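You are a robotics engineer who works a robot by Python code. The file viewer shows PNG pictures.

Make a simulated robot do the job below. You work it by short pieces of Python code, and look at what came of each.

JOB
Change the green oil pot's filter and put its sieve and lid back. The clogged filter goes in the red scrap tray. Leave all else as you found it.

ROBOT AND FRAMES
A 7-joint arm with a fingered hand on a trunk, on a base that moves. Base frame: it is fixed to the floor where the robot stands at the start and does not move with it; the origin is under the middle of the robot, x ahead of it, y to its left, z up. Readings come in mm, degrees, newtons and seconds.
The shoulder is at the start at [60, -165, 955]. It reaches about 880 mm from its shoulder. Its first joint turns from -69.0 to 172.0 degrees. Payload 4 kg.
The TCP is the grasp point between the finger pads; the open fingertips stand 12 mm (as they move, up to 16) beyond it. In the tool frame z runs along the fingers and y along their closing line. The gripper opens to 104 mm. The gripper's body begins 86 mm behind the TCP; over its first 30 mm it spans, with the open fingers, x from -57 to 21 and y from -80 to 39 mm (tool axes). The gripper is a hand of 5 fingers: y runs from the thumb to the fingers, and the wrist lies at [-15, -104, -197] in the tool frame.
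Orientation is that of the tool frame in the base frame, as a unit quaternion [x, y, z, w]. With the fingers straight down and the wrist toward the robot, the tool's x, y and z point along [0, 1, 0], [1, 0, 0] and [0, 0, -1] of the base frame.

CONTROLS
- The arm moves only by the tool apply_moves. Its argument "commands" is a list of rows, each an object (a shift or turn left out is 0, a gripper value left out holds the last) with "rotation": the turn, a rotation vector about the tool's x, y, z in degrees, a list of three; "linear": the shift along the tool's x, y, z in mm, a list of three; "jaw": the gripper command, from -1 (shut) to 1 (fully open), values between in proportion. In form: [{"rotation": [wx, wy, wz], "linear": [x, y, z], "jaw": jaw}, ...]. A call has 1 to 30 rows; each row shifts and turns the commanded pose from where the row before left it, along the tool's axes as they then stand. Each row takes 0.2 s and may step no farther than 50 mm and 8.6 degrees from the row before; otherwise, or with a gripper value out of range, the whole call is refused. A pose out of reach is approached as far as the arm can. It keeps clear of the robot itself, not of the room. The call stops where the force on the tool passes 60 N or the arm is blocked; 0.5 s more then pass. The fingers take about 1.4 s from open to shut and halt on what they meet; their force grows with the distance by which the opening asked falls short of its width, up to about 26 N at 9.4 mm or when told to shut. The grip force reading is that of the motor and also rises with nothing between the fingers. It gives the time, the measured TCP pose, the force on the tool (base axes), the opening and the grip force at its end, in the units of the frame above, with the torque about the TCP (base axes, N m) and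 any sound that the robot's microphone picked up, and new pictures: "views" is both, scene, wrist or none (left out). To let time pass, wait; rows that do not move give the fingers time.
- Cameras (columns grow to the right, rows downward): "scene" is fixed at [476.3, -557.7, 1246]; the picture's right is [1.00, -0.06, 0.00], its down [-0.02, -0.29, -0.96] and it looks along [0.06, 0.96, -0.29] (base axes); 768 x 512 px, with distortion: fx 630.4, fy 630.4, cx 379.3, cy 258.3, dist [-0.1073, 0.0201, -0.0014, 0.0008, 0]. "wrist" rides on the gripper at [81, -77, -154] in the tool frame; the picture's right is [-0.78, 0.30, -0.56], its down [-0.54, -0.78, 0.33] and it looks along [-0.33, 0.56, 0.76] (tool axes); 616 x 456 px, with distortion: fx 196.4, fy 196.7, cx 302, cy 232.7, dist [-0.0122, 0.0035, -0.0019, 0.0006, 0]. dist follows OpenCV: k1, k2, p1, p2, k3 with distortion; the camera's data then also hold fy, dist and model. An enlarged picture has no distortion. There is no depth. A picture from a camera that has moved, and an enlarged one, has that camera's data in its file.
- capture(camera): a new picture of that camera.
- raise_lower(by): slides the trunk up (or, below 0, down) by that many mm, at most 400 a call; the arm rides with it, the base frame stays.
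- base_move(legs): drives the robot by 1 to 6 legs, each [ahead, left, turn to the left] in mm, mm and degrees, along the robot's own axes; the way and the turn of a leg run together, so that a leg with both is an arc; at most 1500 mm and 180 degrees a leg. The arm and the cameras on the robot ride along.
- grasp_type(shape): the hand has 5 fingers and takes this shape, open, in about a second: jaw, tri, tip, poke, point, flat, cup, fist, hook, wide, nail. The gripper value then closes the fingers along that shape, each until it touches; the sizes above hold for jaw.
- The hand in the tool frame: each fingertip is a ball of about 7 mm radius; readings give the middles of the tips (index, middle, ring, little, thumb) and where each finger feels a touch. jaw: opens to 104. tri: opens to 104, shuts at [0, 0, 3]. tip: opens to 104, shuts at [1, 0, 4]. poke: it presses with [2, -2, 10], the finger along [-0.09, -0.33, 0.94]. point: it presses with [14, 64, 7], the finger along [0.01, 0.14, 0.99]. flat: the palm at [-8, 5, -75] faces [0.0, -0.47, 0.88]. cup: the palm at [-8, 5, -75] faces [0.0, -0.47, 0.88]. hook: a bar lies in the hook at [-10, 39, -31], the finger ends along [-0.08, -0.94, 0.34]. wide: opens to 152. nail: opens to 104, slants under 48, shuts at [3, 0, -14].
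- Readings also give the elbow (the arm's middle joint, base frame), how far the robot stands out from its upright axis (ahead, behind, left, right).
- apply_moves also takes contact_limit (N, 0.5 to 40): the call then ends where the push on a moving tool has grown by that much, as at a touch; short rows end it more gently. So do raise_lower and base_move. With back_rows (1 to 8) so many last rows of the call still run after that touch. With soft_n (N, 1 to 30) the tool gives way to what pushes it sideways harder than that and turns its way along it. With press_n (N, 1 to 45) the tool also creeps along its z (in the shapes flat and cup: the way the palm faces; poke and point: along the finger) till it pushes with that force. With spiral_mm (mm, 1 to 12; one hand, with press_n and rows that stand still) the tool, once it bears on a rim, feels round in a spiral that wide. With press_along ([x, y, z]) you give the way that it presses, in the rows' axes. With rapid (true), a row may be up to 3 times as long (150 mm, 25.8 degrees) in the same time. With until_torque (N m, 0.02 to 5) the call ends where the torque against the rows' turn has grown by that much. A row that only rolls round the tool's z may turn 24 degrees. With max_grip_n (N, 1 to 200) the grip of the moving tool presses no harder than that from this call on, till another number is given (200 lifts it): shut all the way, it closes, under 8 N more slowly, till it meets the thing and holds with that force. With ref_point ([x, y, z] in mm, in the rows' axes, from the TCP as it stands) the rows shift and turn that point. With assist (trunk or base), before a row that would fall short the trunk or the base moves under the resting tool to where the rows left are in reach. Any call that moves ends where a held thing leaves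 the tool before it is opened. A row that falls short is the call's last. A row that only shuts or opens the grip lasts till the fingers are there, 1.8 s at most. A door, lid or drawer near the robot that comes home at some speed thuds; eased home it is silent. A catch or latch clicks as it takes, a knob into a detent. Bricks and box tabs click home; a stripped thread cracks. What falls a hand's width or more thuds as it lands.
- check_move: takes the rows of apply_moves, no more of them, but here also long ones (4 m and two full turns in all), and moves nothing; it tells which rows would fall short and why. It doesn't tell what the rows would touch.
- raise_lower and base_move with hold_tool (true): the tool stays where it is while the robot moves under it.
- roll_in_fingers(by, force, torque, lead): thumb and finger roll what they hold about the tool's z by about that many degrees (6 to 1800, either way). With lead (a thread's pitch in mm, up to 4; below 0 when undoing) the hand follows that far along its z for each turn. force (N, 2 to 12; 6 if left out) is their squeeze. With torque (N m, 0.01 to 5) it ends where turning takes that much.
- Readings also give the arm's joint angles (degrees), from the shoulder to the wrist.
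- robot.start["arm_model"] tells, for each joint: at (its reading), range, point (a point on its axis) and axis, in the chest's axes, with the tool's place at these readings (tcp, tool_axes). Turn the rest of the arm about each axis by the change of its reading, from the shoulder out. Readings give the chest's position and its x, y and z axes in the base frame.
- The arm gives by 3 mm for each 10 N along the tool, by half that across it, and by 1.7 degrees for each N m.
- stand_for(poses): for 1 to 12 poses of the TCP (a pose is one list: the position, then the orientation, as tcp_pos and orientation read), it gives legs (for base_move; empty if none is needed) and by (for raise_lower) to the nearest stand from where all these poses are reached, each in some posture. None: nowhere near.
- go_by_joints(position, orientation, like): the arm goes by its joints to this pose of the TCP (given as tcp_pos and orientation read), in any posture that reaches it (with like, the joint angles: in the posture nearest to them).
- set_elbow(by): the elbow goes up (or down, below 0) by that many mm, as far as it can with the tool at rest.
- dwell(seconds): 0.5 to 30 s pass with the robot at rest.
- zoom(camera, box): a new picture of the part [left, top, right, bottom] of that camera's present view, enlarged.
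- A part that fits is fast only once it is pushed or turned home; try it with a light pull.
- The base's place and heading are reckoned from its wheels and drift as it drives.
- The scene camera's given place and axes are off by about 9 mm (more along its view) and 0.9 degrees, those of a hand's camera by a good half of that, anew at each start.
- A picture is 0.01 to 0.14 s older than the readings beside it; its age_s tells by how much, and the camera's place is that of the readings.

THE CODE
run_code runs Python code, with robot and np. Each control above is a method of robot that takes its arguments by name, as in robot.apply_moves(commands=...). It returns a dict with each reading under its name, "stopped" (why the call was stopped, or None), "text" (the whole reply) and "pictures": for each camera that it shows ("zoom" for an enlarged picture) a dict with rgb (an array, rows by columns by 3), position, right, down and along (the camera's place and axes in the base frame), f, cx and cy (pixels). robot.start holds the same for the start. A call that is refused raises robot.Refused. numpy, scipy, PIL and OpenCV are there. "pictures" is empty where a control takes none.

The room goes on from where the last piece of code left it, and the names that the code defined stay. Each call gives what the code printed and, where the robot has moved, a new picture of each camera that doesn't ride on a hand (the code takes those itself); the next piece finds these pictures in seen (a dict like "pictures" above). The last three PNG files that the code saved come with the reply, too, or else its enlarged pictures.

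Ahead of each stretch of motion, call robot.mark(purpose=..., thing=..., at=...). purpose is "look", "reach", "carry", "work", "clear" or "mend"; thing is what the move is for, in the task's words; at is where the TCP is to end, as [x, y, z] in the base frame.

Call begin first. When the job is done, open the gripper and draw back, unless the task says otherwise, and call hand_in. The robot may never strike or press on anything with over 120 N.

Request:
begin()

```text
The code runs in /workdir/runs/start0.
clock: 0.0
tcp_pos: [270.7, 156.3, 1130.9]
orientation: [0.707, 0.707, 0.0, -0.001]
ft_force: [0.4, -0.7, 0.1]
moment: [0.0, -0.02, 0.0]
gripper_width: 103.5
grasp_force: 0.1
shape: jaw
fingertips: [[5.9, 58.0, 3.1], [-11.1, 58.8, 4.3], [-28.0, 58.8, 1.1], [-43.0, 56.6, -19.3], [0.2, -59.4, 1.9]]
joint angles: [141.5, -0.2, -63.7, 90.2, -73.9, 115.2, -82.5]
elbow: [266.8, -146.5, 1227.0]
trunk travel left (down, up): [-450.0, 460.0]
robot x, y, heading: [0.3, -3.2, 0.3]
stands out: [347.0, 240.0, 240.0, 240.0]
chest position: [1.4, -0.8, 954.7]
chest axes: [[1.0, 0.0, -0.0015], [0.0, 1.0, 0.0005], [0.0015, -0.0005, 1.0]]
at 0 s; pictures: scene
```

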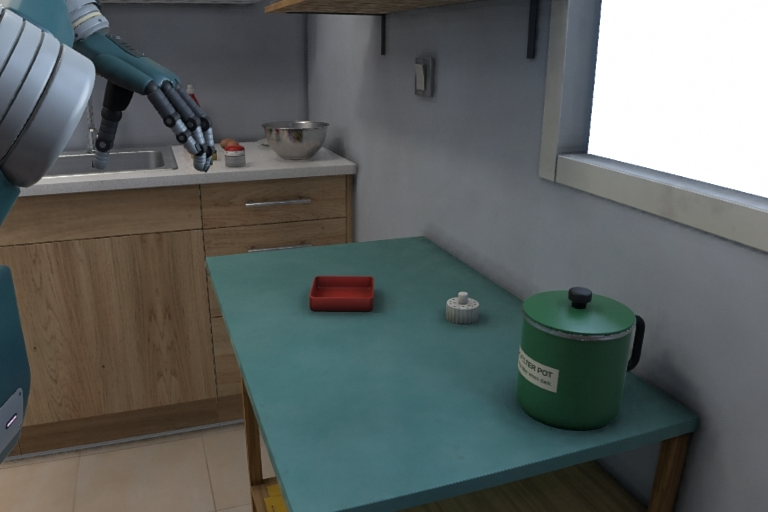

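```python
import numpy as np, cv2
from PIL import Image
print(robot.start.keys())
print(robot.start['arm_model'])
print({k:v for k,v in robot.start['pictures']['scene'].items() if k!='rgb'})
r=robot.capture(camera='wrist')
w=r['pictures']['wrist']; print({k:v for k,v in w.items() if k!='rgb'})
Image.fromarray(w['rgb']).save('w0.png')
z1=robot.zoom(camera='scene',box=[490,270,670,440])['pictures']['zoom']
Image.fromarray(z1['rgb']).save('z1.png')
print({k:v for k,v in z1.items() if k!='rgb'}, z1['rgb'].shape)
z2=robot.zoom(camera='scene',box=[420,270,510,340])['pictures']['zoom']
Image.fromarray(z2['rgb']).save('z2.png')
```

```text
dict_keys(['stopped', 'text', 'clock', 'tcp_pos', 'orientation', 'ft_force', 'moment', 'gripper_width', 'grasp_force', 'shape', 'fingertips', 'joint angles', 'elbow', 'trunk travel left (down, up)', 'robot x, y, heading', 'stands out', 'chest position', 'chest axes', 'pictures', 'arm_model'])
{'at': [141.48, -0.24, -63.73, 90.21, -73.87, 115.19, -82.52], 'range': [[-66.0, 170.0], [-23.0, 147.0], [-147.0, 147.0], [2.0, 144.0], [-164.0, 164.0], [-115.0, 115.0], [-172.0, 172.0]], 'point': [[58.6, -94.5, 0.0], [58.6, -164.5, 0.1], [122.0, -164.0, 80.0], [262.9, -145.0, 271.9], [239.3, -53.0, 315.1], [162.9, 142.1, 373.6], [196.1, 142.2, 329.7]], 'axis': [[0.0, -1.0, 0.0005], [0.7834, -0.0003, -0.6215], [0.6215, 0.0046, 0.7834], [-0.7013, -0.4423, 0.559], [-0.3513, 0.8968, 0.2688], [-0.7906, -0.1304, -0.5982], [0.6033, 0.0009, -0.7975]], 'slides': [False, False, False, False, False, False, False], 'tcp': [267.7, 157.3, 176.5], 'tool_axes': [[-0.0008, 1.0, 0.0005], [1.0, 0.0008, 0.0018], [0.0018, 0.0005, -1.0]]}
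{'position': array([ 476.3, -557.7, 1246. ]), 'right': array([ 0.9983, -0.0583,  0.    ]), 'down': array([-0.0169, -0.2895, -0.957 ]), 'along': array([ 0.0558,  0.9554, -0.29  ]), 'f': 630.4, 'cx': 379.3, 'cy': 258.3, 'fy': 630.4, 'dist': array([-0.1073,  0.0201, -0.0014,  0.0008,  0.    ]), 'model': 'radial', 'age_s': 0.103}
{'position': array([ 195. ,  238.4, 1286.1]), 'right': array([ 0.2959, -0.7768,  0.5559]), 'down': array([-0.7769, -0.5343, -0.3331]), 'along': array([ 0.5558, -0.3333, -0.7616]), 'f': 196.4, 'cx': 302.0, 'cy': 232.7, 'fy': 196.7, 'dist': array([-0.0122,  0.0035, -0.0019,  0.0006,  0.    ]), 'model': 'radial', 'age_s': 0.095}
{'position': array([ 476.3, -557.7, 1246. ]), 'right': array([ 0.9983, -0.0583,  0.    ]), 'down': array([-0.0169, -0.2895, -0.957 ]), 'along': array([ 0.0558,  0.9554, -0.29  ]), 'f': 1831.7, 'cx': -213.5, 'cy': -34.4, 'age_s': 0.103} (512, 768, 3)
at 0 s; pictures: w0.png, z1.png, z2.png
```

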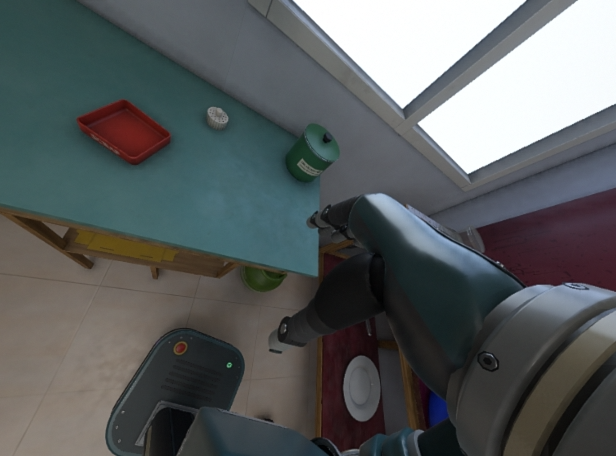

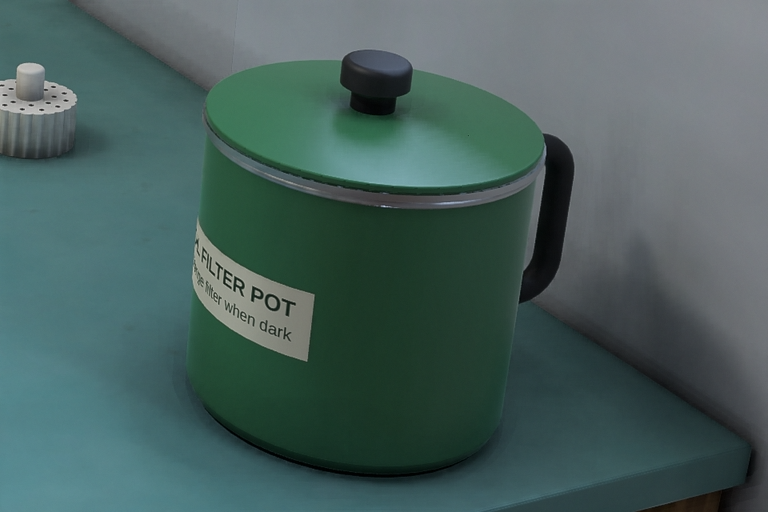

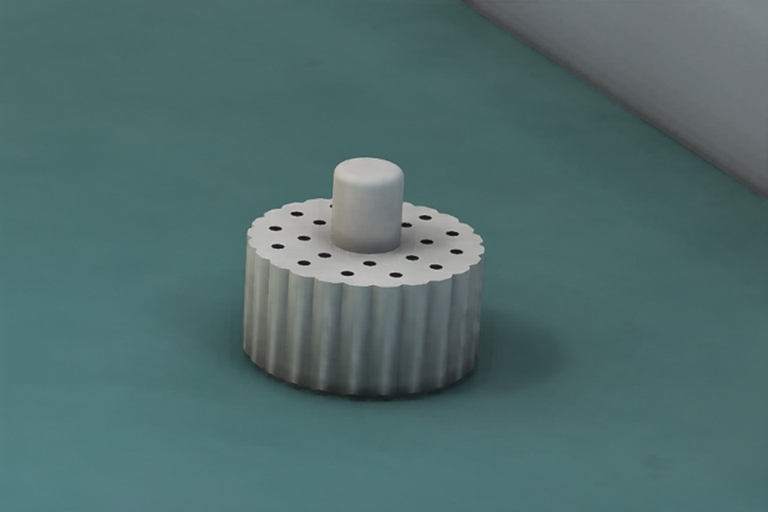

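```python
def zoom(cam,box,name):
    z=robot.zoom(camera=cam,box=box)['pictures']['zoom']
    Image.fromarray(z['rgb']).save(name); return z
wz1=zoom('wrist',[270,115,360,190],'wz1.png')
wz2=zoom('wrist',[65,85,245,175],'wz2.png')
z3=zoom('scene',[295,260,395,326],'z3.png')
for z in (wz1,wz2,z3): print({k:v for k,v in z.items() if k!='rgb'}, z['rgb'].shape)
```

```text
{'position': array([ 195. ,  238.4, 1286.1]), 'right': array([ 0.2959, -0.7768,  0.5559]), 'down': array([-0.7769, -0.5343, -0.3331]), 'along': array([ 0.5558, -0.3333, -0.7616]), 'f': 1193.3, 'cx': 229.0, 'cy': 714.5, 'age_s': 0.095} (456, 616, 3)
{'position': array([ 195. ,  238.4, 1286.1]), 'right': array([ 0.2959, -0.7768,  0.5559]), 'down': array([-0.7769, -0.5343, -0.3331]), 'along': array([ 0.5558, -0.3333, -0.7616]), 'f': 662.4, 'cx': 808.5, 'cy': 574.6, 'age_s': 0.095} (456, 616, 3)
{'position': array([ 476.3, -557.7, 1246. ]), 'right': array([ 0.9983, -0.0583,  0.    ]), 'down': array([-0.0169, -0.2895, -0.957 ]), 'along': array([ 0.0558,  0.9554, -0.29  ]), 'f': 4827.3, 'cx': 647.7, 'cy': -10.8, 'age_s': 0.103} (512, 768, 3)
at 0 s; pictures: wz1.png, wz2.png, z3.png
```

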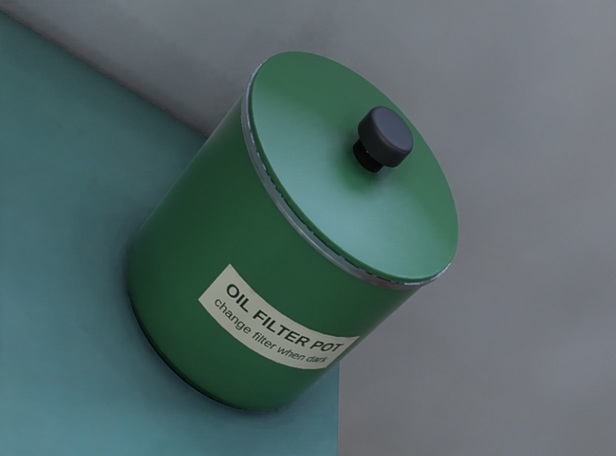

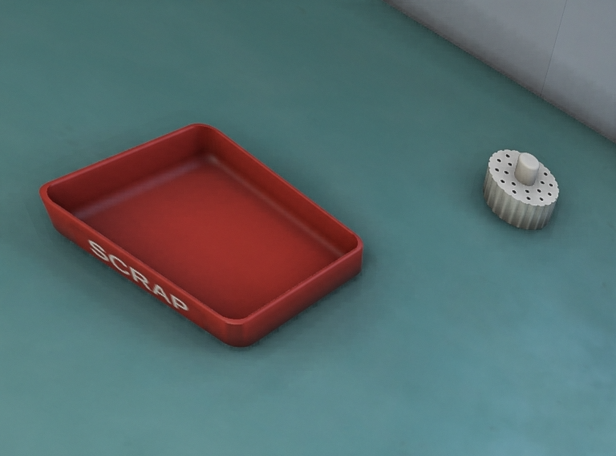

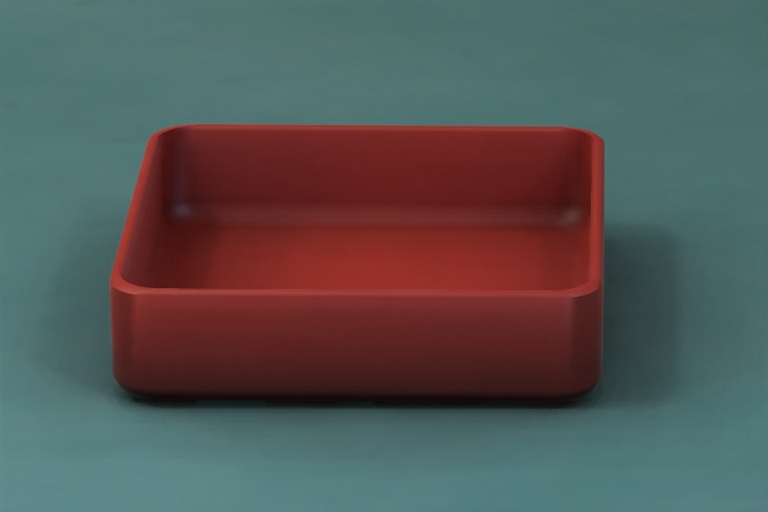

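```python
from scipy.spatial.transform import Rotation as Rot
from scipy.optimize import least_squares
np.set_printoptions(precision=1,suppress=True)
def ray(c,u,v):
    if 'dist' in c and c.get('dist') is not None:
        K=np.array([[c['f'],0,c['cx']],[0,c.get('fy',c['f']),c['cy']],[0,0,1.]])
        x,y=cv2.undistortPoints(np.array([[[u,v]]],float),K,np.array(c['dist'],float))[0,0]
    else:
        x=(u-c['cx'])/c['f']; y=(v-c['cy'])/c['f']
    d=np.array(c['right'])*x+np.array(c['down'])*y+np.array(c['along'])
    return np.array(c['position'],float),d/np.linalg.norm(d)
def proj(c,P):
    P=np.atleast_2d(P)-np.array(c['position'])
    X=np.stack([P@np.array(c['right']),P@np.array(c['down']),P@np.array(c['along'])],1)
    x=X[:,0]/X[:,2]; y=X[:,1]/X[:,2]
    if 'dist' in c and c.get('dist') is not None:
        k1,k2,p1,p2,k3=c['dist']; r2=x*x+y*y; k=1+k1*r2+k2*r2**2+k3*r2**3
        x,y=x*k+2*p1*x*y+p2*(r2+2*x*x), y*k+p1*(r2+2*y*y)+2*p2*x*y
    return np.stack([c['f']*x+c['cx'],c.get('fy',c['f'])*y+c['cy']],1)
def tri(obs):
    A=np.zeros((3,3));b=np.zeros(3);rs=[ray(*o) for o in obs]
    for p,d in rs:
        M=np.eye(3)-np.outer(d,d);A+=M;b+=M@p
    X=np.linalg.solve(A,b)
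    return X,[round(float(np.linalg.norm(np.cross(X-p,d))),1) for p,d in rs]
def onz(c,u,v,z):
    p,d=ray(c,u,v); return p+d*(z-p[2])/d[2]
S0=robot.start['pictures']['scene']
print('knob top',tri([(z1,377,61),(wz1,392,129)]))
print('stem top',tri([(z2,368,168),(wz2,529,160)]))
print('tray c',tri([(z3,117,288),(wz2,236,322)]),tri([(z3,600,287),(wz2,361,243)]),tri([(z3,600,132),(wz2,201,124)]),tri([(z3,160,130),(wz2,42,190)]))
print('table corner',tri([(S0,700,419),(w,320,167)]))
for z in (820,830,840,850):
  print(z,[onz(S0,*p,z) for p in [(206,258),(424,236),(699,418),(291,510)]], onz(w,318,277,z))
```

```text
knob top (array([759.1, 136.6, 987.6]), [2.6, 2.6])
stem top (array([668. , 407.7, 886.4]), [5.0, 5.0])
tray c (array([416.6, 438.7, 876. ]), [2.1, 2.1]) (array([519.9, 437.3, 871.7]), [5.6, 5.6]) (array([524.2, 536.2, 873.5]), [6.6, 6.6]) (array([421.6, 534.5, 879.4]), [3.2, 3.2])
table corner (array([883.4,  60.5, 827.7]), [25.9, 25.9])
820 [array([151.2, 871.4, 820. ]), array([ 687.9, 1041.4,  820. ]), array([928.9, 109.9, 820. ]), array([417.4, -28.3, 820. ])] [433.3 -66.2 820. ]
830 [array([158.8, 837.9, 830. ]), array([ 682.9, 1003.9,  830. ]), array([918.3,  94.2, 830. ]), array([418.8, -40.7, 830. ])] [428.2 -59.7 830. ]
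840 [array([166.4, 804.3, 840. ]), array([677.9, 966.4, 840. ]), array([907.7,  78.5, 840. ]), array([420.2, -53.1, 840. ])] [423.1 -53.1 840. ]
850 [array([174.1, 770.8, 850. ]), array([673. , 928.8, 850. ]), array([897.1,  62.9, 850. ]), array([421.6, -65.6, 850. ])] [418.  -46.6 850. ]
at 0 s; pictures: none, as the robot has not moved
```

```python
AM=robot.start['arm_model']
def fk(q):
    R=np.eye(3);t=np.zeros(3);pts=[]
    for i in range(7):
        a=np.array(AM['axis'][i]);a=a/np.linalg.norm(a);p=np.array(AM['point'][i])
        pts.append(R@p+t)
        Ri=Rot.from_rotvec(a*np.radians(q[i]-AM['at'][i])).as_matrix()
        t=R@(p-Ri@p)+t;R=R@Ri
    return R@np.array(AM['tcp'])+t,R@np.array(AM['tool_axes']).T,np.array(pts)
def Rdown(yaw):
    return Rot.from_euler('z',yaw,degrees=True).as_matrix()@np.array([[0,1,0],[1,0,0],[0,0,-1.]])
def quat(R): return Rot.from_matrix(R).as_quat().tolist()
lo,hi=np.array(AM['range']).T
def ik(p,R,q0):
    def f(q):
        a,b,_=fk(q); return np.r_[a-p,Rot.from_matrix(b@R.T).as_rotvec()*300,(q-q0)*0.01,((q-(lo+hi)/2)/(hi-lo)*2)**3*1.0]
    s=least_squares(f,np.clip(q0,lo+1,hi-1),bounds=(lo,hi)); return s.x,np.linalg.norm(s.fun[:6])
T0=np.array([420,-53.]);nn=np.array([.959,.284]);aa=np.array([-.284,.959])
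def tb(n,a): return T0+n*nn+a*aa
tg={'pot hi':[759,137,1080],'pot':[759,137,985],'pot lo':[759,137,915],'lid':[*tb(200,100),870],'sieve':[*tb(220,270),890],'filt':[668,408,880],'tray':[470,487,885]}
print(robot.stand_for(poses=[list(map(float,v))+quat(Rdown(20)) for v in tg.values()])['text'])
for dz in (0,150,300):
  B=tb(-300,350);Rb=Rot.from_euler('z',16.5,degrees=True).as_matrix()
  print('dz',dz,B)
  q=np.array(AM['at'])
  for k,v in tg.items():
    p=Rb.T@(np.array(v)-np.r_[B,954.7+dz]);q,e=ik(p,Rb.T@Rdown(20),q);print(k,q,round(e,1),'elbow',fk(q)[2][3]+[0,0,954.7+dz])
```

```text
legs: [[150.0, 150.0, 0.0], [0.0, 0.0, 15.0]]
by: 0.0
dz 0 [ 32.9 197.4]
pot hi [ 120.4   34.   -86.2   47.   -91.9   85.9 -169.9] 0.0 elbow [ 310.6 -337.8 1104.7]
pot [ 113.3   43.6  -89.3   65.2  -93.3   77.2 -161.1] 0.0 elbow [ 297.1 -384.6 1058.3]
pot lo [ 107.4   48.   -91.    73.2  -96.3   70.6 -156.8] 0.0 elbow [ 289.9 -403.7 1027.6]
lid [ 106.    73.3  -87.4  118.6 -102.2   76.2 -136.5] 0.0 elbow [ 170.5 -484.4  988.2]
sieve [ 111.8   45.8  -91.9  115.4 -104.3   81.1 -112.2] 0.0 elbow [ 292.2 -394.2 1048. ]
filt [ 107.1   18.7  -95.8   75.4 -104.5   72.1 -123.2] 0.0 elbow [ 372.9 -254.8 1050.2]
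tray [ 117.5    6.8  -97.4   96.8 -100.4   80.6  -91.5] 0.0 elbow [ 361.1 -185.1 1109.9]
dz 150 [ 32.9 197.4]
pot hi [ 107.1   47.2  -87.9   71.8  -97.1   73.2 -157.7] 0.0 elbow [ 293.1 -400.3 1178.3]
pot [  99.3   50.9  -91.4   78.5 -101.4   63.4 -152.8] 0.0 elbow [ 285.5 -415.8 1142.1]
pot lo [  93.2   51.8  -93.8   80.1 -105.4   56.  -149.7] 0.0 elbow [ 284.3 -419.3 1116.5]
lid [  84.4   75.5  -90.9  121.8 -122.8   59.8 -128.2] 0.0 elbow [ 162.5 -488.7 1094.6]
sieve [  90.4   47.3  -93.8  120.2 -127.1   75.2 -104.8] 0.0 elbow [ 303.8 -400.9 1105.6]
filt [  91.6   20.1  -97.3   79.4 -120.5   64.7 -115. ] 0.0 elbow [ 384.8 -262.5 1111.8]
tray [  99.     5.9 -103.   100.9 -121.    79.1  -82.1] 0.0 elbow [ 395.2 -180.3 1154.2]
dz 300 [ 32.9 197.4]
pot hi [  94.4   51.7  -93.2   80.  -104.6   57.6 -150.3] 0.0 elbow [ 284.3 -419.1 1271.7]
pot [  86.    50.9  -96.4   78.7 -110.3   47.5 -146.4] 0.0 elbow [ 287.9 -415.8 1236.9]
pot lo [  79.8   48.4  -98.9   74.5 -114.1   39.8 -143.7] 0.0 elbow [ 294.9 -405.7 1209.7]
lid [  61.1   69.2  -90.3  112.3 -145.7   46.2 -117. ] 0.0 elbow [ 180.7 -475.3 1187.7]
sieve [  67.3   44.7  -93.   112.5 -149.2   67.4 -102.1] 0.0 elbow [ 294.3 -389.7 1155.8]
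filt [  75.4   16.8  -98.3   70.7 -135.1   55.1 -111.2] 0.0 elbow [ 378.7 -243.7 1169.4]
tray [  78.7    4.5 -107.7   93.2 -141.2   75.5  -80. ] 0.0 elbow [ 391.5 -172.2 1182.8]
at 0 s; pictures: scene
```

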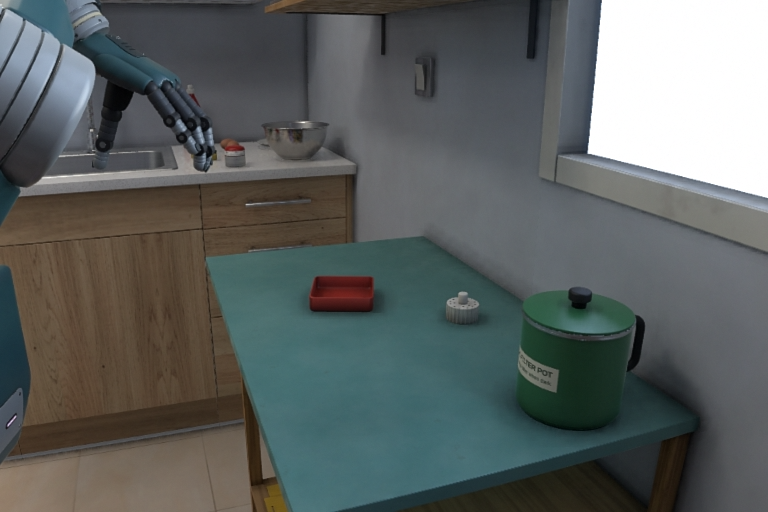

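```python
LOG=[]
def st(r,full=False):
    global cur
    cur=r
    keys=['stopped','clock','tcp_pos','orientation','ft_force','moment','gripper_width','grasp_force','joint angles','elbow']
    if full: print(r['text'])
    else: print({k:r.get(k) for k in keys})
    return r
D=tb(-300,330)-np.array([0.3,-3.2]);th=np.radians(16.2)
a=-(th/2+np.radians(.3));way=np.array([[np.cos(a),-np.sin(a)],[np.sin(a),np.cos(a)]])@D/(np.sin(th/2)/(th/2))
print(way)
robot.mark(purpose='reach',thing='lid of the green oil pot',at=[759,137,985])
r=st(robot.base_move(legs=[[float(way[0]),float(way[1]),16.2]]),True)
r=st(robot.grasp_type(shape='tri'),True)
w1=robot.capture(camera='wrist')['pictures']['wrist'];Image.fromarray(w1['rgb']).save('w1.png')
```

```text
[ 64.6 174.5]
clock: 2.0
tcp_pos: [260.2, 403.5, 1130.6]
orientation: [0.603, 0.798, 0.0, -0.001]
ft_force: [-1.2, 0.8, 1.0]
moment: [0.01, 0.01, -0.01]
gripper_width: 103.5
grasp_force: 0.1
shape: jaw
fingertips: [[5.9, 58.0, 3.1], [-11.1, 58.8, 4.3], [-28.0, 58.8, 1.1], [-43.0, 56.6, -19.3], [0.2, -59.4, 1.9]]
joint angles: [141.4, -0.3, -63.7, 90.2, -73.9, 115.2, -82.5]
elbow: [338.5, 107.8, 1225.0]
trunk travel left (down, up): [-450.0, 460.0]
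robot x, y, heading: [41.6, 179.6, 15.8]
stands out: [347.0, 240.0, 240.0, 240.0]
chest position: [44.8, 177.8, 955.1]
chest axes: [[0.9622, 0.2724, -0.0016], [-0.2724, 0.9622, 0.0003], [0.0016, 0.0001, 1.0]]
clock: 2.9
tcp_pos: [260.1, 403.6, 1130.8]
orientation: [0.603, 0.798, 0.0, -0.001]
ft_force: [0.1, 0.6, -0.1]
moment: [0.01, -0.04, 0.0]
gripper_width: 102.3
grasp_force: 0.0
shape: tri
fingertips: [[7.4, 58.4, 2.9], [-8.8, 59.3, 3.7], [-25.4, -7.0, -49.8], [-36.1, -9.7, -55.8], [0.2, -59.4, 1.9]]
joint angles: [141.5, -0.3, -63.7, 90.2, -73.8, 115.2, -82.5]
elbow: [338.5, 107.8, 1225.0]
trunk travel left (down, up): [-450.0, 460.0]
robot x, y, heading: [41.7, 180.1, 15.8]
stands out: [347.0, 240.0, 240.0, 240.0]
chest position: [44.8, 178.1, 955.1]
chest axes: [[0.9622, 0.2724, -0.0015], [-0.2724, 0.9622, 0.0005], [0.0016, -0.0001, 1.0]]
at 3 s; pictures: scene, w1.png
```

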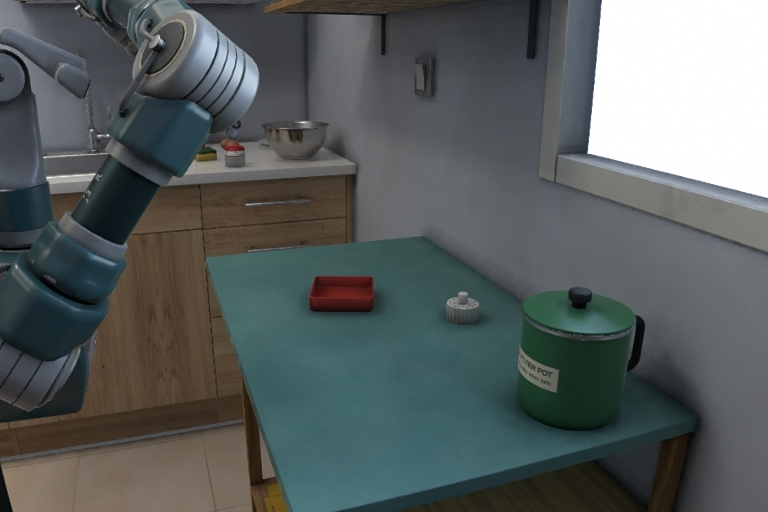

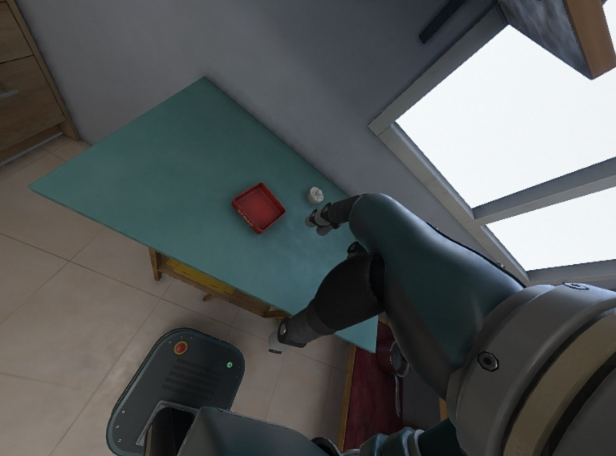

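```python
POSES={}
def pose(r=None):
    r=r or cur
    return np.array(r['tcp_pos'],float),Rot.from_quat(r['orientation']).as_matrix()
def wzoom(box,name):
    z=zoom('wrist',box,name); z['tcp']=pose(); return z
def wcap(name):
    z=robot.capture(camera='wrist')['pictures']['wrist'];Image.fromarray(z['rgb']).save(name); z['tcp']=pose(); return z
w1['tcp']=pose()
for z in (w,wz1,wz2): z['tcp']=pose(robot.start)
wz3=wzoom([222,165,342,245],'wz3.png')
JAW=[1.0]
def plan(wps,R1=None,jaw=None,vmax=45,acc=18,blend=50,jw=(0,1),rw=(0,1),p0=None,R0=None):
    if p0 is None: p0,R0=pose()
    if R1 is None: R1=R0
    P=[p0]+[np.array(x,float) for x in wps]
    pts=[P[0]]
    for i in range(1,len(P)-1):
        a,b,c=P[i-1],P[i],P[i+1]
        la,lc=np.linalg.norm(b-a),np.linalg.norm(c-b)
        bl=blend[i-1] if np.ndim(blend) else blend
        da=min(bl,la*(1 if i==1 else .5));dc=min(bl,lc*(1 if i==len(P)-2 else .5))
        s=b+(a-b)/la*da;e=b+(c-b)/lc*dc
        for t in np.linspace(0,1,20): pts.append((1-t)**2*s+2*t*(1-t)*b+t*t*e)
    pts.append(P[-1]);pts=np.array(pts)
    S=np.r_[0,np.cumsum(np.linalg.norm(np.diff(pts,axis=0),axis=1)+1e-9)];L=S[-1]
    rv=Rot.from_matrix(R0.T@R1).as_rotvec();ang=np.degrees(np.linalg.norm(rv))
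    for n in range(1,31):
        k=np.arange(n);v=np.minimum(np.minimum((k+.7)*acc,(n-k-.3)*acc),vmax)
        if v.sum()>=L and ang*v.max()/v.sum()/(rw[1]-rw[0])<8.3: break
    s=np.cumsum(v)/v.sum();rows=[];pp,Rp=p0,R0;j0=JAW[0]
    for u in s:
        p=np.array([np.interp(u*L,S,pts[:,i]) for i in range(3)])
        R=R0@Rot.from_rotvec(rv*np.clip((u-rw[0])/(rw[1]-rw[0]),0,1)).as_matrix()
        row={'linear':(Rp.T@(p-pp)).round(3).tolist(),'rotation':np.degrees(Rot.from_matrix(Rp.T@R).as_rotvec()).round(4).tolist()}
        if jaw is not None: row['jaw']=float(j0+(jaw-j0)*np.clip((u-jw[0])/(jw[1]-jw[0]),0,1))
        rows.append(row);pp,Rp=p,R
    return rows
def go(wps,R1=None,jaw=None,kw={},full=False,**k):
    rows=plan(wps,R1,jaw,**k)
    r=robot.apply_moves(commands=rows,**kw)
    if jaw is not None: JAW[0]=jaw
    return st(r,full)
def jw(width): return width/104*2-1
rows=plan([[700,160,1075],[757,137,1040]],Rdown(0),jw(56))
print(len(rows),robot.check_move(commands=rows)['text'])
```

```text
15 every row is in reach
fingertips at the last pose, as now bent (base frame): [[814.0, 145.0, 1037.0], [815.0, 128.0, 1036.0], [749.0, 112.0, 1091.0], [747.0, 101.0, 1096.0], [697.0, 137.0, 1038.0]]
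at 3 s; pictures: scene, wz3.png
```

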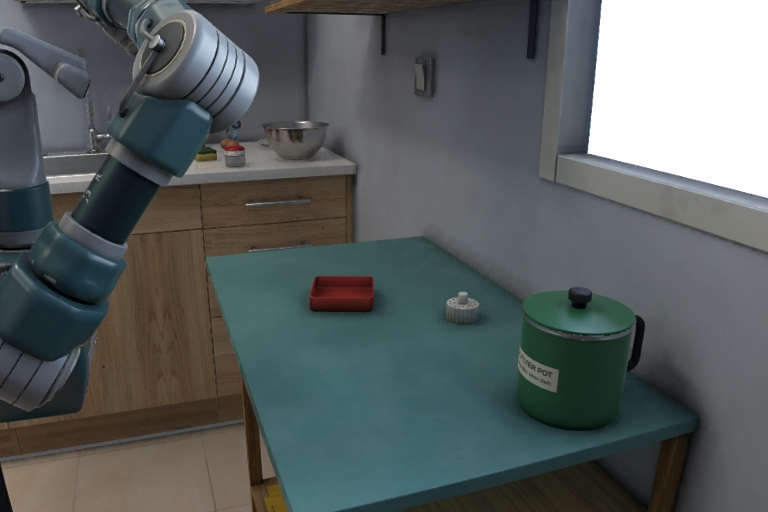

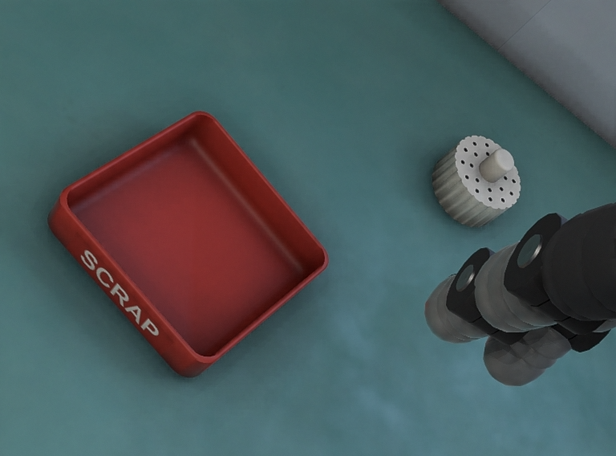

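```python
robot.mark(purpose='reach',thing='lid of the green oil pot',at=[757,137,985])
r=go([[700,160,1075],[757,137,1040]],Rdown(0),jw(56),full=True)
w2=wcap('w2.png')
wz4=wzoom([215,215,395,350],'wz4.png')
z4=zoom('scene',[480,200,690,340],'z4.png')
```

```text
clock: 7.0
tcp_pos: [753.5, 136.4, 1039.3]
orientation: [0.706, 0.708, 0.001, 0.0]
ft_force: [-0.9, -0.5, -0.2]
moment: [-0.02, 0.0, -0.02]
gripper_width: 55.8
grasp_force: 0.0
shape: tri
fingertips: [[9.1, 35.2, 3.5], [-8.9, 34.7, 3.4], [-24.6, -6.9, -55.0], [-36.0, -8.5, -62.3], [-0.3, -35.4, 2.3]]
joint angles: [124.8, 35.6, -100.9, 63.6, -94.1, 83.5, -138.5]
elbow: [422.3, -72.2, 1114.4]
joints allow a turn about the tool's z of: [70.0, -20.0]
trunk travel left (down, up): [-450.0, 460.0]
robot x, y, heading: [41.7, 180.0, 15.8]
stands out: [739.0, 240.0, 240.0, 421.0]
chest position: [44.7, 177.9, 956.2]
chest axes: [[0.9622, 0.2725, -0.0029], [-0.2724, 0.9622, 0.0027], [0.0035, -0.0018, 1.0]]
at 7 s; pictures: scene, w2.png, wz4.png, z4.png
```

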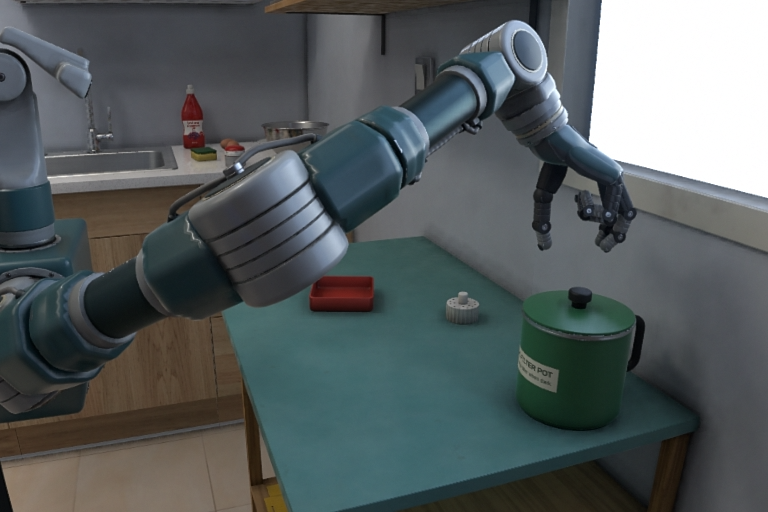

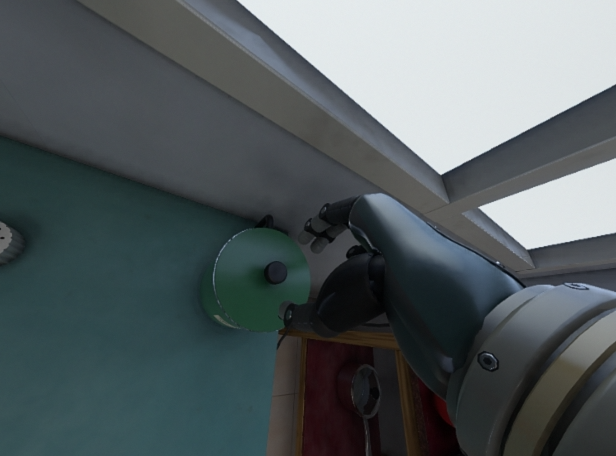

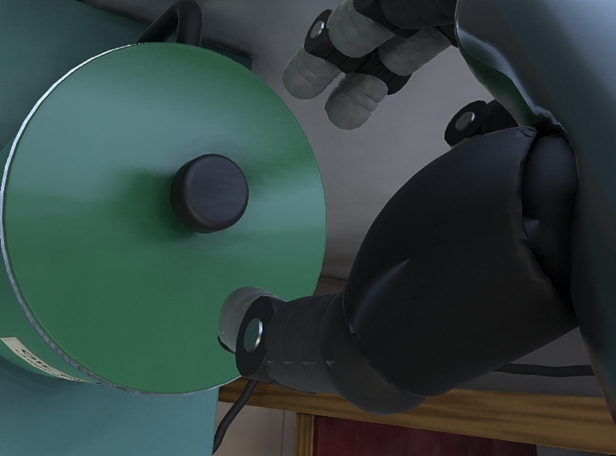

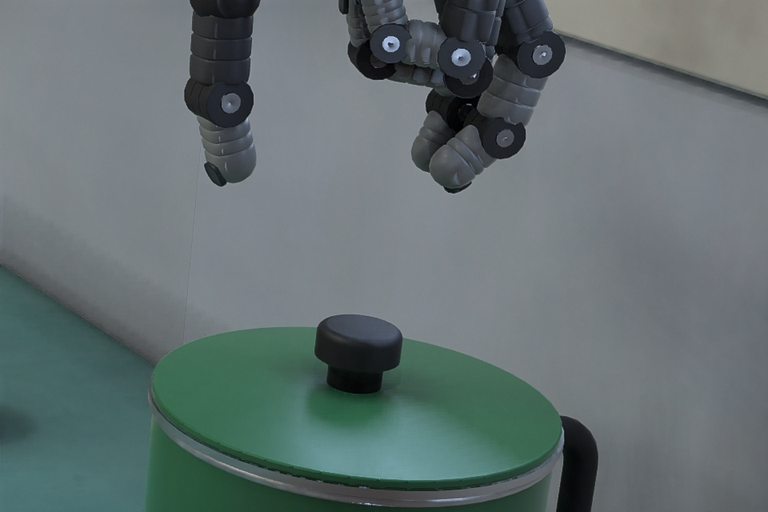

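```python
def tips(r=None):
    r=r or cur;p,R=pose(r);return p+np.array(r['fingertips'])@R.T
r=robot.capture(camera='scene');print(r['text'])
tp=tips();print(tp)
print(proj(z4,tp));print(proj(wz4,tp))
print(tri([(z4,359,327),(wz4,216,190)]))
wz5=wzoom([275,200,345,255],'wz5.png')
wz6=wzoom([255,250,335,335],'wz6.png')
print(proj(wz5,tp),proj(wz6,tp))
z5=zoom('scene',[520,215,640,320],'z5.png');print(proj(z5,tp))
```

```text
taken
[[ 788.7  145.6 1035.9]
 [ 788.2  127.6 1035.9]
 [ 746.6  111.7 1094.3]
 [ 745.   100.3 1101.5]
 [ 718.1  136.  1036.9]]
[[445.  189.5]
 [465.6 204.5]
 [377.1  43.9]
 [388.2  28.9]
 [249.3 197.9]]
[[298.   79.5]
 [341.1 109.8]
 [500.9 224.5]
 [560.2 249.3]
 [247.9 314.8]]
(array([761.8, 139.5, 989.5]), [0.6, 0.6])
[[241.6 321.1]
 [348.3 396.1]
 [743.7 679.8]
 [890.5 741.4]
 [117.8 903.5]] [[345.8 -59.5]
 [414.3 -11.3]
 [668.2 170.9]
 [762.4 210.4]
 [266.3 314.5]]
[[498.8 178.7]
 [526.9 199.1]
 [406.5 -19.5]
 [421.5 -39.9]
 [232.5 190.1]]
at 7 s; pictures: wz5.png, wz6.png, z5.png
```

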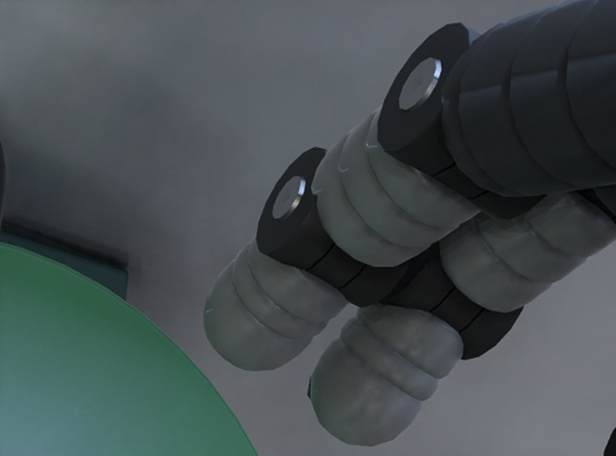

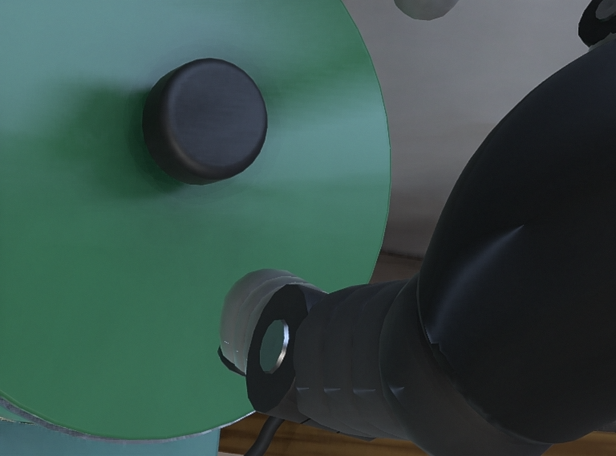

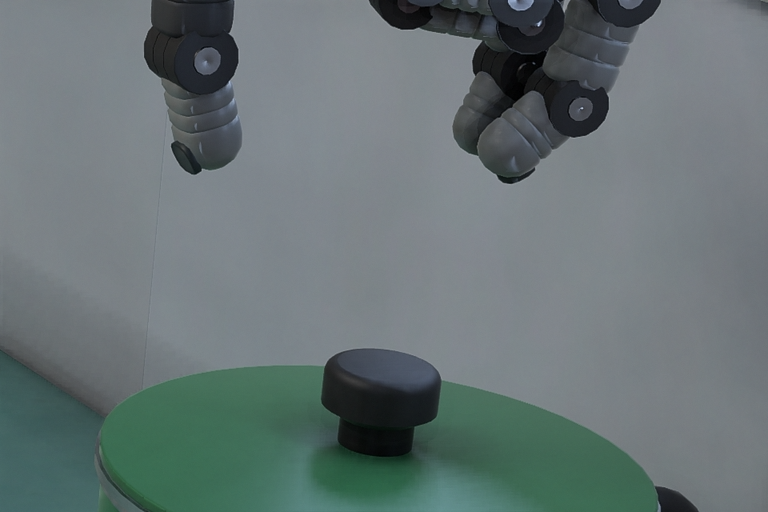

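```python
def corr(c,x):
    c=dict(c)
    A=np.stack([c['right'],c['down'],c['along']],1)
    if 'tcp' in c:
        p,R=c['tcp'];dR=R@Rot.from_rotvec(np.radians(x[9:12])).as_matrix()@R.T
        A=dR@A;pos=c['position']+R@x[6:9]
        if c.get('pre'):
            Rb=Rot.from_euler('z',x[14],degrees=True).as_matrix();A=Rb@A;pos=Rb@pos+[x[12],x[13],0]
    else:
        A=Rot.from_rotvec(np.radians(x[3:6])).as_matrix()@A;pos=c['position']+x[0:3]
    c['position']=pos;c['right'],c['down'],c['along']=A.T;return c
for z in (w,wz1,wz2): z['pre']=True
KN=[(wz5,tp[0],253,322,.7),(wz5,tp[1],360,396,.7),(wz6,tp[4],264,323,1.5),(z5,tp[4],211,138,.7),(z5,tp[0],480,129,.7),(z5,tp[1],507,146,.7)]
PT={'knob':[(z1,377,61),(wz1,392,129),(z5,382,366),(wz6,215,115)],
 'stem':[(z2,368,168),(wz2,529,160),(wz3,503,160)],
 't1':[(z3,121,290),(wz2,236,322),(wz3,203,361)],'t2':[(z3,594,290),(wz2,359,243),(wz3,326,260)],
 't3':[(z3,594,132),(wz2,201,125),(wz3,200,113)],'t4':[(z3,165,130),(wz2,43,190),(wz3,63,197)],
 'c1':[(S0,206,258),(w1,30,187)],'c2':[(S0,424,236),(w1,204,76)],'c3':[(w,318,277),(w1,376,351)],'c4':[(S0,699,418),(wz5,127,272)]}
SIG={'knob':.6,'stem':.6,'t1':1.5,'t2':1.5,'t3':1.5,'t4':1.5,'c1':4,'c2':4,'c3':4,'c4':4}
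def rerr(c,X,u,v):
    return (proj(c,X)[0]-[u,v])/c['f']*np.linalg.norm(X-c['position'])
def ba():
    global XC
    names=list(PT);X0=np.concatenate([np.zeros(15)]+[tri(PT[n])[0] for n in names])
    pri=np.array([6,9,6,.6,.6,.6,3,3,3,.35,.35,.35,4,4,.4])
    def f(x):
        o=[x[:15]/pri]
        for c,X,u,v,s in KN:o.append(rerr(corr(c,x),X,u,v)/s)
        for i,n in enumerate(names):
            for c,u,v in PT[n]:o.append(rerr(corr(c,x),x[15+3*i:18+3*i],u,v)/SIG.get(n,.6))
        return np.concatenate(o)
    s=least_squares(f,X0,loss='soft_l1',f_scale=2);XC=s.x[:15]
    cov=np.linalg.inv(s.jac.T@s.jac);sd=np.sqrt(np.diag(cov))
    print(np.round(XC,2).tolist());print('res',s.fun[15:])
    for i,n in enumerate(names):print(n,s.x[15+3*i:18+3*i],sd[15+3*i:18+3*i])
    return {n:s.x[15+3*i:18+3*i] for i,n in enumerate(names)}
W=ba()
def C(c): return corr(c,XC)
```

```text
[6.31, 3.28, 2.95, -1.43, -0.32, 0.13, -0.83, 0.53, 1.97, 0.14, 0.12, -0.41, -0.48, -1.93, -0.08]
res [-0.1 -0.2 -0.   0.2  0.8 -0.6  0.1 -0.2 -0.3 -0.5 -0.1  1.   0.2 -0.5
 -0.5  0.1  0.4  0.   0.   0.5 -0.3  0.1  0.1  0.2  0.2 -0.6  0.8 -0.3
 -0.5  0.4  0.3  0.3 -0.9  0.3  0.8 -0.3 -0.5 -0.5 -0.8  0.7  0.3 -0.5
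 -0.1 -0.1  0.8 -0.4 -0.2  0.2  0.   0.4  0.2 -0.1 -0.1  0.1 -0.3  0.5
  0.3 -0.3  0.4 -1.2 -0.5  0.8  0.2 -0.1 -0.2  0.2]
knob [767.2 135.7 976.7] [0.6 0.7 0.7]
stem [679.1 413.2 866.2] [1.7 1.6 1.6]
t1 [425.5 449.4 848.2] [2.2 1.7 2.9]
t2 [528.1 445.2 847.4] [2.2 1.8 2.5]
t3 [533.  549.  846.5] [2.4 2.2 2.9]
t4 [431.2 552.1 849. ] [2.3 2.2 3.3]
c1 [182.  756.9 820.4] [2.7 5.5 7.8]
c2 [675.8 913.1 817.7] [5.6 6.7 6.2]
c3 [438.  -65.1 819.9] [ 8.3 13.1 14.6]
c4 [927.9  90.4 818. ] [3.9 3.6 4.6]
at 7 s; pictures: none, as the robot has not moved
```

```python
def circ(c,r,z,n=90):
    t=np.linspace(0,2*np.pi,n);return np.stack([c[0]+r*np.cos(t),c[1]+r*np.sin(t),np.full(n,z)],1)
def fitc(obs,x0,fix={}):
    def f(x):
        x=x.copy()
        for k,v in fix.items():x[k]=v
        P=circ(x[:2],x[3],x[2],1500);o=[]
        for c,pts in obs:
            c=C(c);q=proj(c,P);sc=np.linalg.norm(x[:3]-c['position'])/c['f']
            for p in pts:o.append(np.min(np.linalg.norm(q-p,axis=1))*sc)
        return np.array(o)
    from scipy.optimize import minimize
    s=minimize(lambda x:np.sum(f(x)**2),np.array(x0,float),method='Nelder-Mead',options=dict(xatol=.01,fatol=1e-4,initial_simplex=np.vstack([x0,np.array(x0)+np.eye(4)*3])))
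    x=s.x
    for k,v in fix.items():x[k]=v
    return x,f(x)
def ov(c,circs,name,pts=[]):
    im=c['rgb'].copy();cc=C(c)
    for ce,r,z in circs:
        for p in proj(cc,circ(ce,r,z,60)): cv2.circle(im,(int(round(p[0])),int(round(p[1]))),1,(255,255,0),-1)
    for P in pts:
        p=proj(cc,P)[0];cv2.drawMarker(im,(int(round(p[0])),int(round(p[1]))),(255,0,0),cv2.MARKER_CROSS,10)
    Image.fromarray(im).save(name)
print(fitc([(z4,[(151,382),(200,340),(270,327),(450,348),(520,382),(562,430),(500,473),(400,481),(300,466),(200,428)]),(wz4,[(7,190),(50,95),(150,43),(250,68),(305,138),(326,215),(160,393),(60,338),(15,262)])],[767,136,950,65]))
print(fitc([(z1,[(200,402),(250,440),(320,466),(400,473),(460,460),(495,432)]),(wz1,[(128,295),(150,345),(200,390),(250,410)])],[767,136,820,62]))
K=W['knob']
for v in (366,378,408,428,440): 
    p,d=ray(C(z5),381,v);print(v,(p+d*np.dot(K[:2]-p[:2],d[:2])/np.dot(d[:2],d[:2]))[2])
ov(z5,[(K,13.7,974),(K,13.7,965),(K,8.8,956.5)],'o1.png');ov(wz6,[(K,13.7,974),(K,13.7,965)],'o2.png')
```

```text
(array([767.6, 134.9, 951.3,  67. ]), array([1.3, 0.4, 0.1, 0.2, 1.5, 0.3, 0.1, 0.4, 0.3, 1. , 0.7, 0.2, 0.4,
       1.2, 0.5, 0.1, 1. , 1.6, 0.5]))
(array([767.7, 135.2, 823.1,  64.6]), array([0.9, 0.1, 0.5, 0.2, 0.4, 0.2, 0.3, 0.5, 1.1, 0.4]))
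366 976.6808524110706
378 973.501850192334
408 965.5217757296155
428 960.175743624573
440 956.9580953490464
at 7 s; pictures: o1.png, o2.png
```

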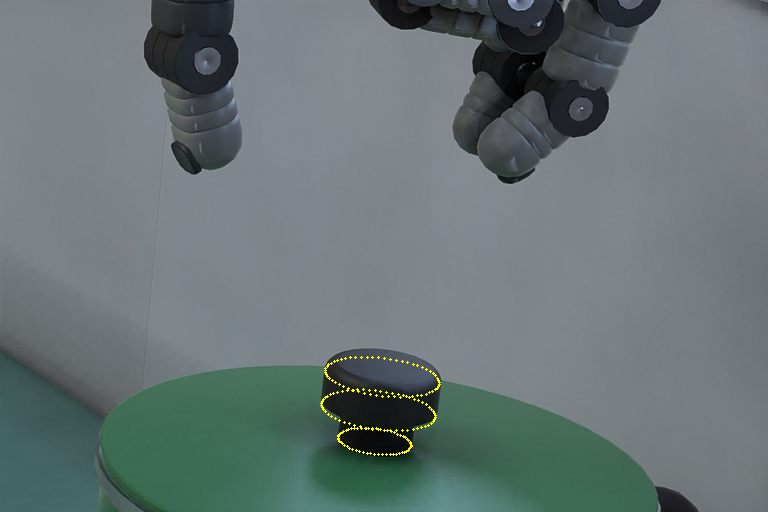

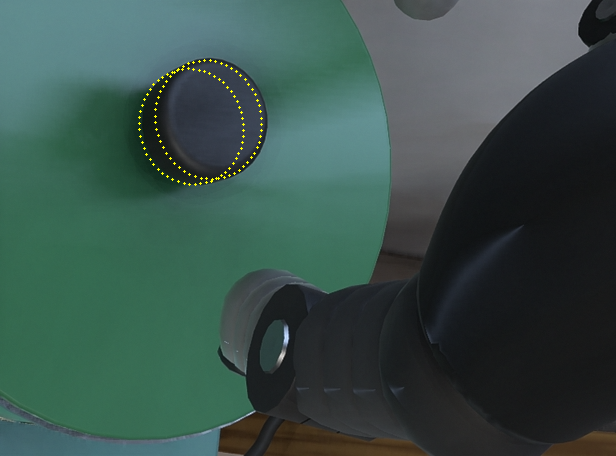

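```python
def campos_tool(c): 
    p,R=c['tcp'];return R.T@(c['position']-p)
for c in (w,w1,w2,wz4,wz6): print(campos_tool(c))
print(robot.check_move(commands=[{'linear':[0,0,0]}])['text']);print(tips())
```

```text
[  82.3  -75.9 -155. ]
[  81.4  -77.  -155.3]
[  81.3  -74.3 -156.2]
[  81.3  -74.3 -156.2]
[  81.3  -74.3 -156.2]
every row is in reach
fingertips at the last pose, as now bent (base frame): [[791.0, 146.0, 1036.0], [791.0, 128.0, 1036.0], [749.0, 112.0, 1095.0], [748.0, 101.0, 1102.0], [720.0, 137.0, 1037.0]]
[[ 788.7  145.6 1035.9]
 [ 788.2  127.6 1035.9]
 [ 746.6  111.7 1094.3]
 [ 745.   100.3 1101.5]
 [ 718.1  136.  1036.9]]
at 7 s; pictures: scene
```

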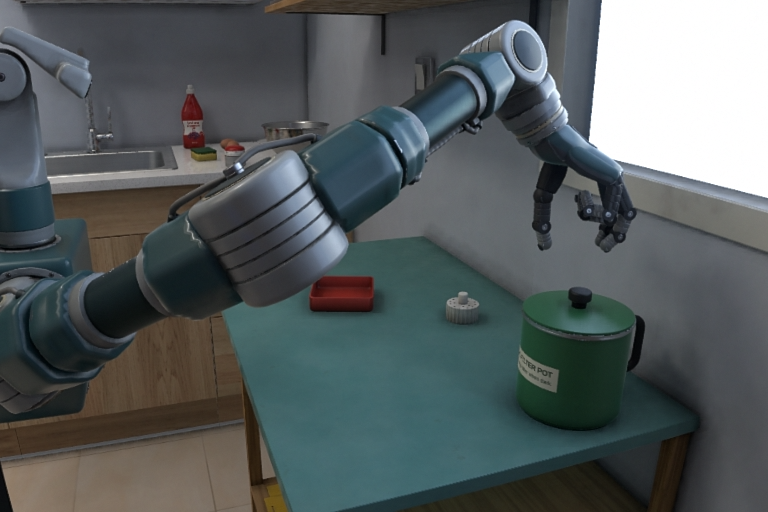

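```python
r=st(robot.dwell(seconds=0.5),True)
w3=wcap('w3.png');print(campos_tool(w3),w3['position'],w2['position'])
print(np.abs(w3['rgb'].astype(int)-w2['rgb']).mean())
```

```text
clock: 7.5
tcp_pos: [753.3, 136.5, 1039.4]
orientation: [0.706, 0.708, 0.001, 0.0]
ft_force: [-0.2, -0.6, -0.5]
mean force: [-0.2, 0.56, -0.31]
moment: [-0.03, -0.01, 0.0]
gripper_width: 55.8
grasp_force: 0.1
shape: tri
fingertips: [[9.1, 35.2, 3.5], [-8.9, 34.7, 3.4], [-24.6, -6.9, -55.0], [-36.0, -8.5, -62.3], [-0.3, -35.4, 2.3]]
joint angles: [124.8, 35.6, -100.9, 63.6, -94.1, 83.6, -138.5]
elbow: [421.3, -73.6, 1117.2]
trunk travel left (down, up): [-450.0, 460.0]
robot x, y, heading: [41.7, 180.0, 15.8]
stands out: [739.0, 240.0, 240.0, 421.0]
chest position: [44.8, 177.9, 956.2]
chest axes: [[0.9622, 0.2724, -0.003], [-0.2724, 0.9622, 0.0027], [0.0036, -0.0018, 1.0]]
[  81.3  -74.2 -156.2] [ 678.6  217.4 1195.6] [ 678.7  217.3 1195.5]
9.217882537783854
at 8 s; pictures: scene, w3.png
```

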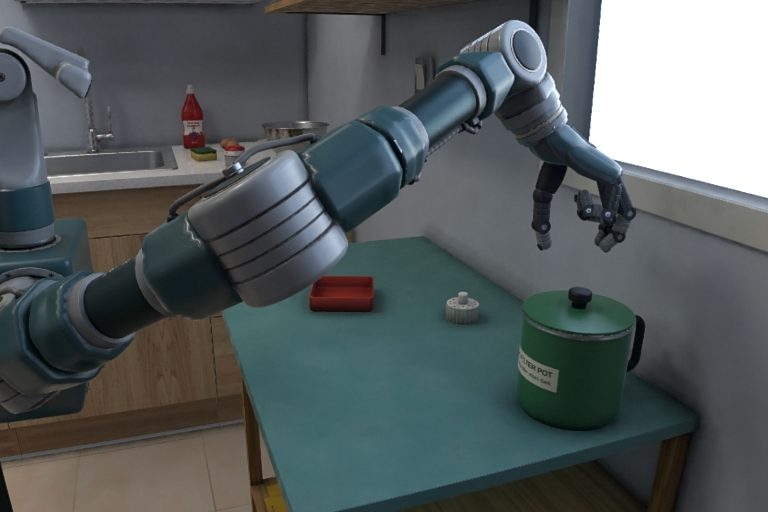

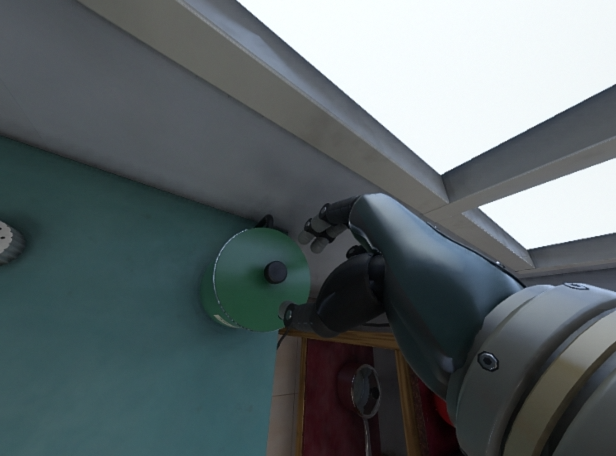

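```python
POT=np.array([767.6,135.2])
r=go([[766.6,135.2,1005],[766.6,135.2,973]],Rdown(0),jw(44),vmax=22,acc=9,blend=25,full=True)
wz7=wzoom([255,215,375,325],'wz7.png');z7=zoom('scene',[530,255,635,330],'z7.png')
print(campos_tool(wz7),proj(C(wz7),tips()),proj(C(z7),tips()))
print(proj(C(wz7),[*POT,977]),proj(C(z7),[*POT,977]))
```

```text
clock: 9.0
tcp_pos: [768.2, 136.6, 972.9]
orientation: [0.709, 0.705, 0.0, -0.001]
ft_force: [-1.0, -0.9, 0.1]
moment: [-0.03, -0.04, 0.01]
gripper_width: 43.3
grasp_force: 0.0
shape: tri
fingertips: [[8.3, 29.2, 4.2], [-9.7, 28.9, 3.5], [-24.6, -6.9, -55.0], [-36.7, -7.6, -62.2], [-0.8, -30.0, 2.4]]
joint angles: [119.5, 38.7, -102.3, 69.3, -97.5, 78.0, -133.9]
elbow: [432.9, -84.0, 1088.8]
joints allow a turn about the tool's z of: [80.0, -30.0]
trunk travel left (down, up): [-450.0, 460.0]
robot x, y, heading: [41.7, 180.0, 15.8]
stands out: [748.0, 240.0, 240.0, 438.0]
chest position: [44.9, 177.9, 956.2]
chest axes: [[0.9622, 0.2725, -0.0031], [-0.2724, 0.9622, 0.0028], [0.0037, -0.0018, 1.0]]
[  81.2  -76.5 -154.3] [[257.5 111. ]
 [313.3 148.1]
 [519.9 268.5]
 [596.8 297.2]
 [211.2 356.5]] [[506.1 261.2]
 [544.1 294.8]
 [414.7  10.3]
 [442.1  -8. ]
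 [203.  274.1]]
[[271.7 228.9]] [[369.4 239.8]]
at 9 s; pictures: scene, wz7.png, z7.png
```

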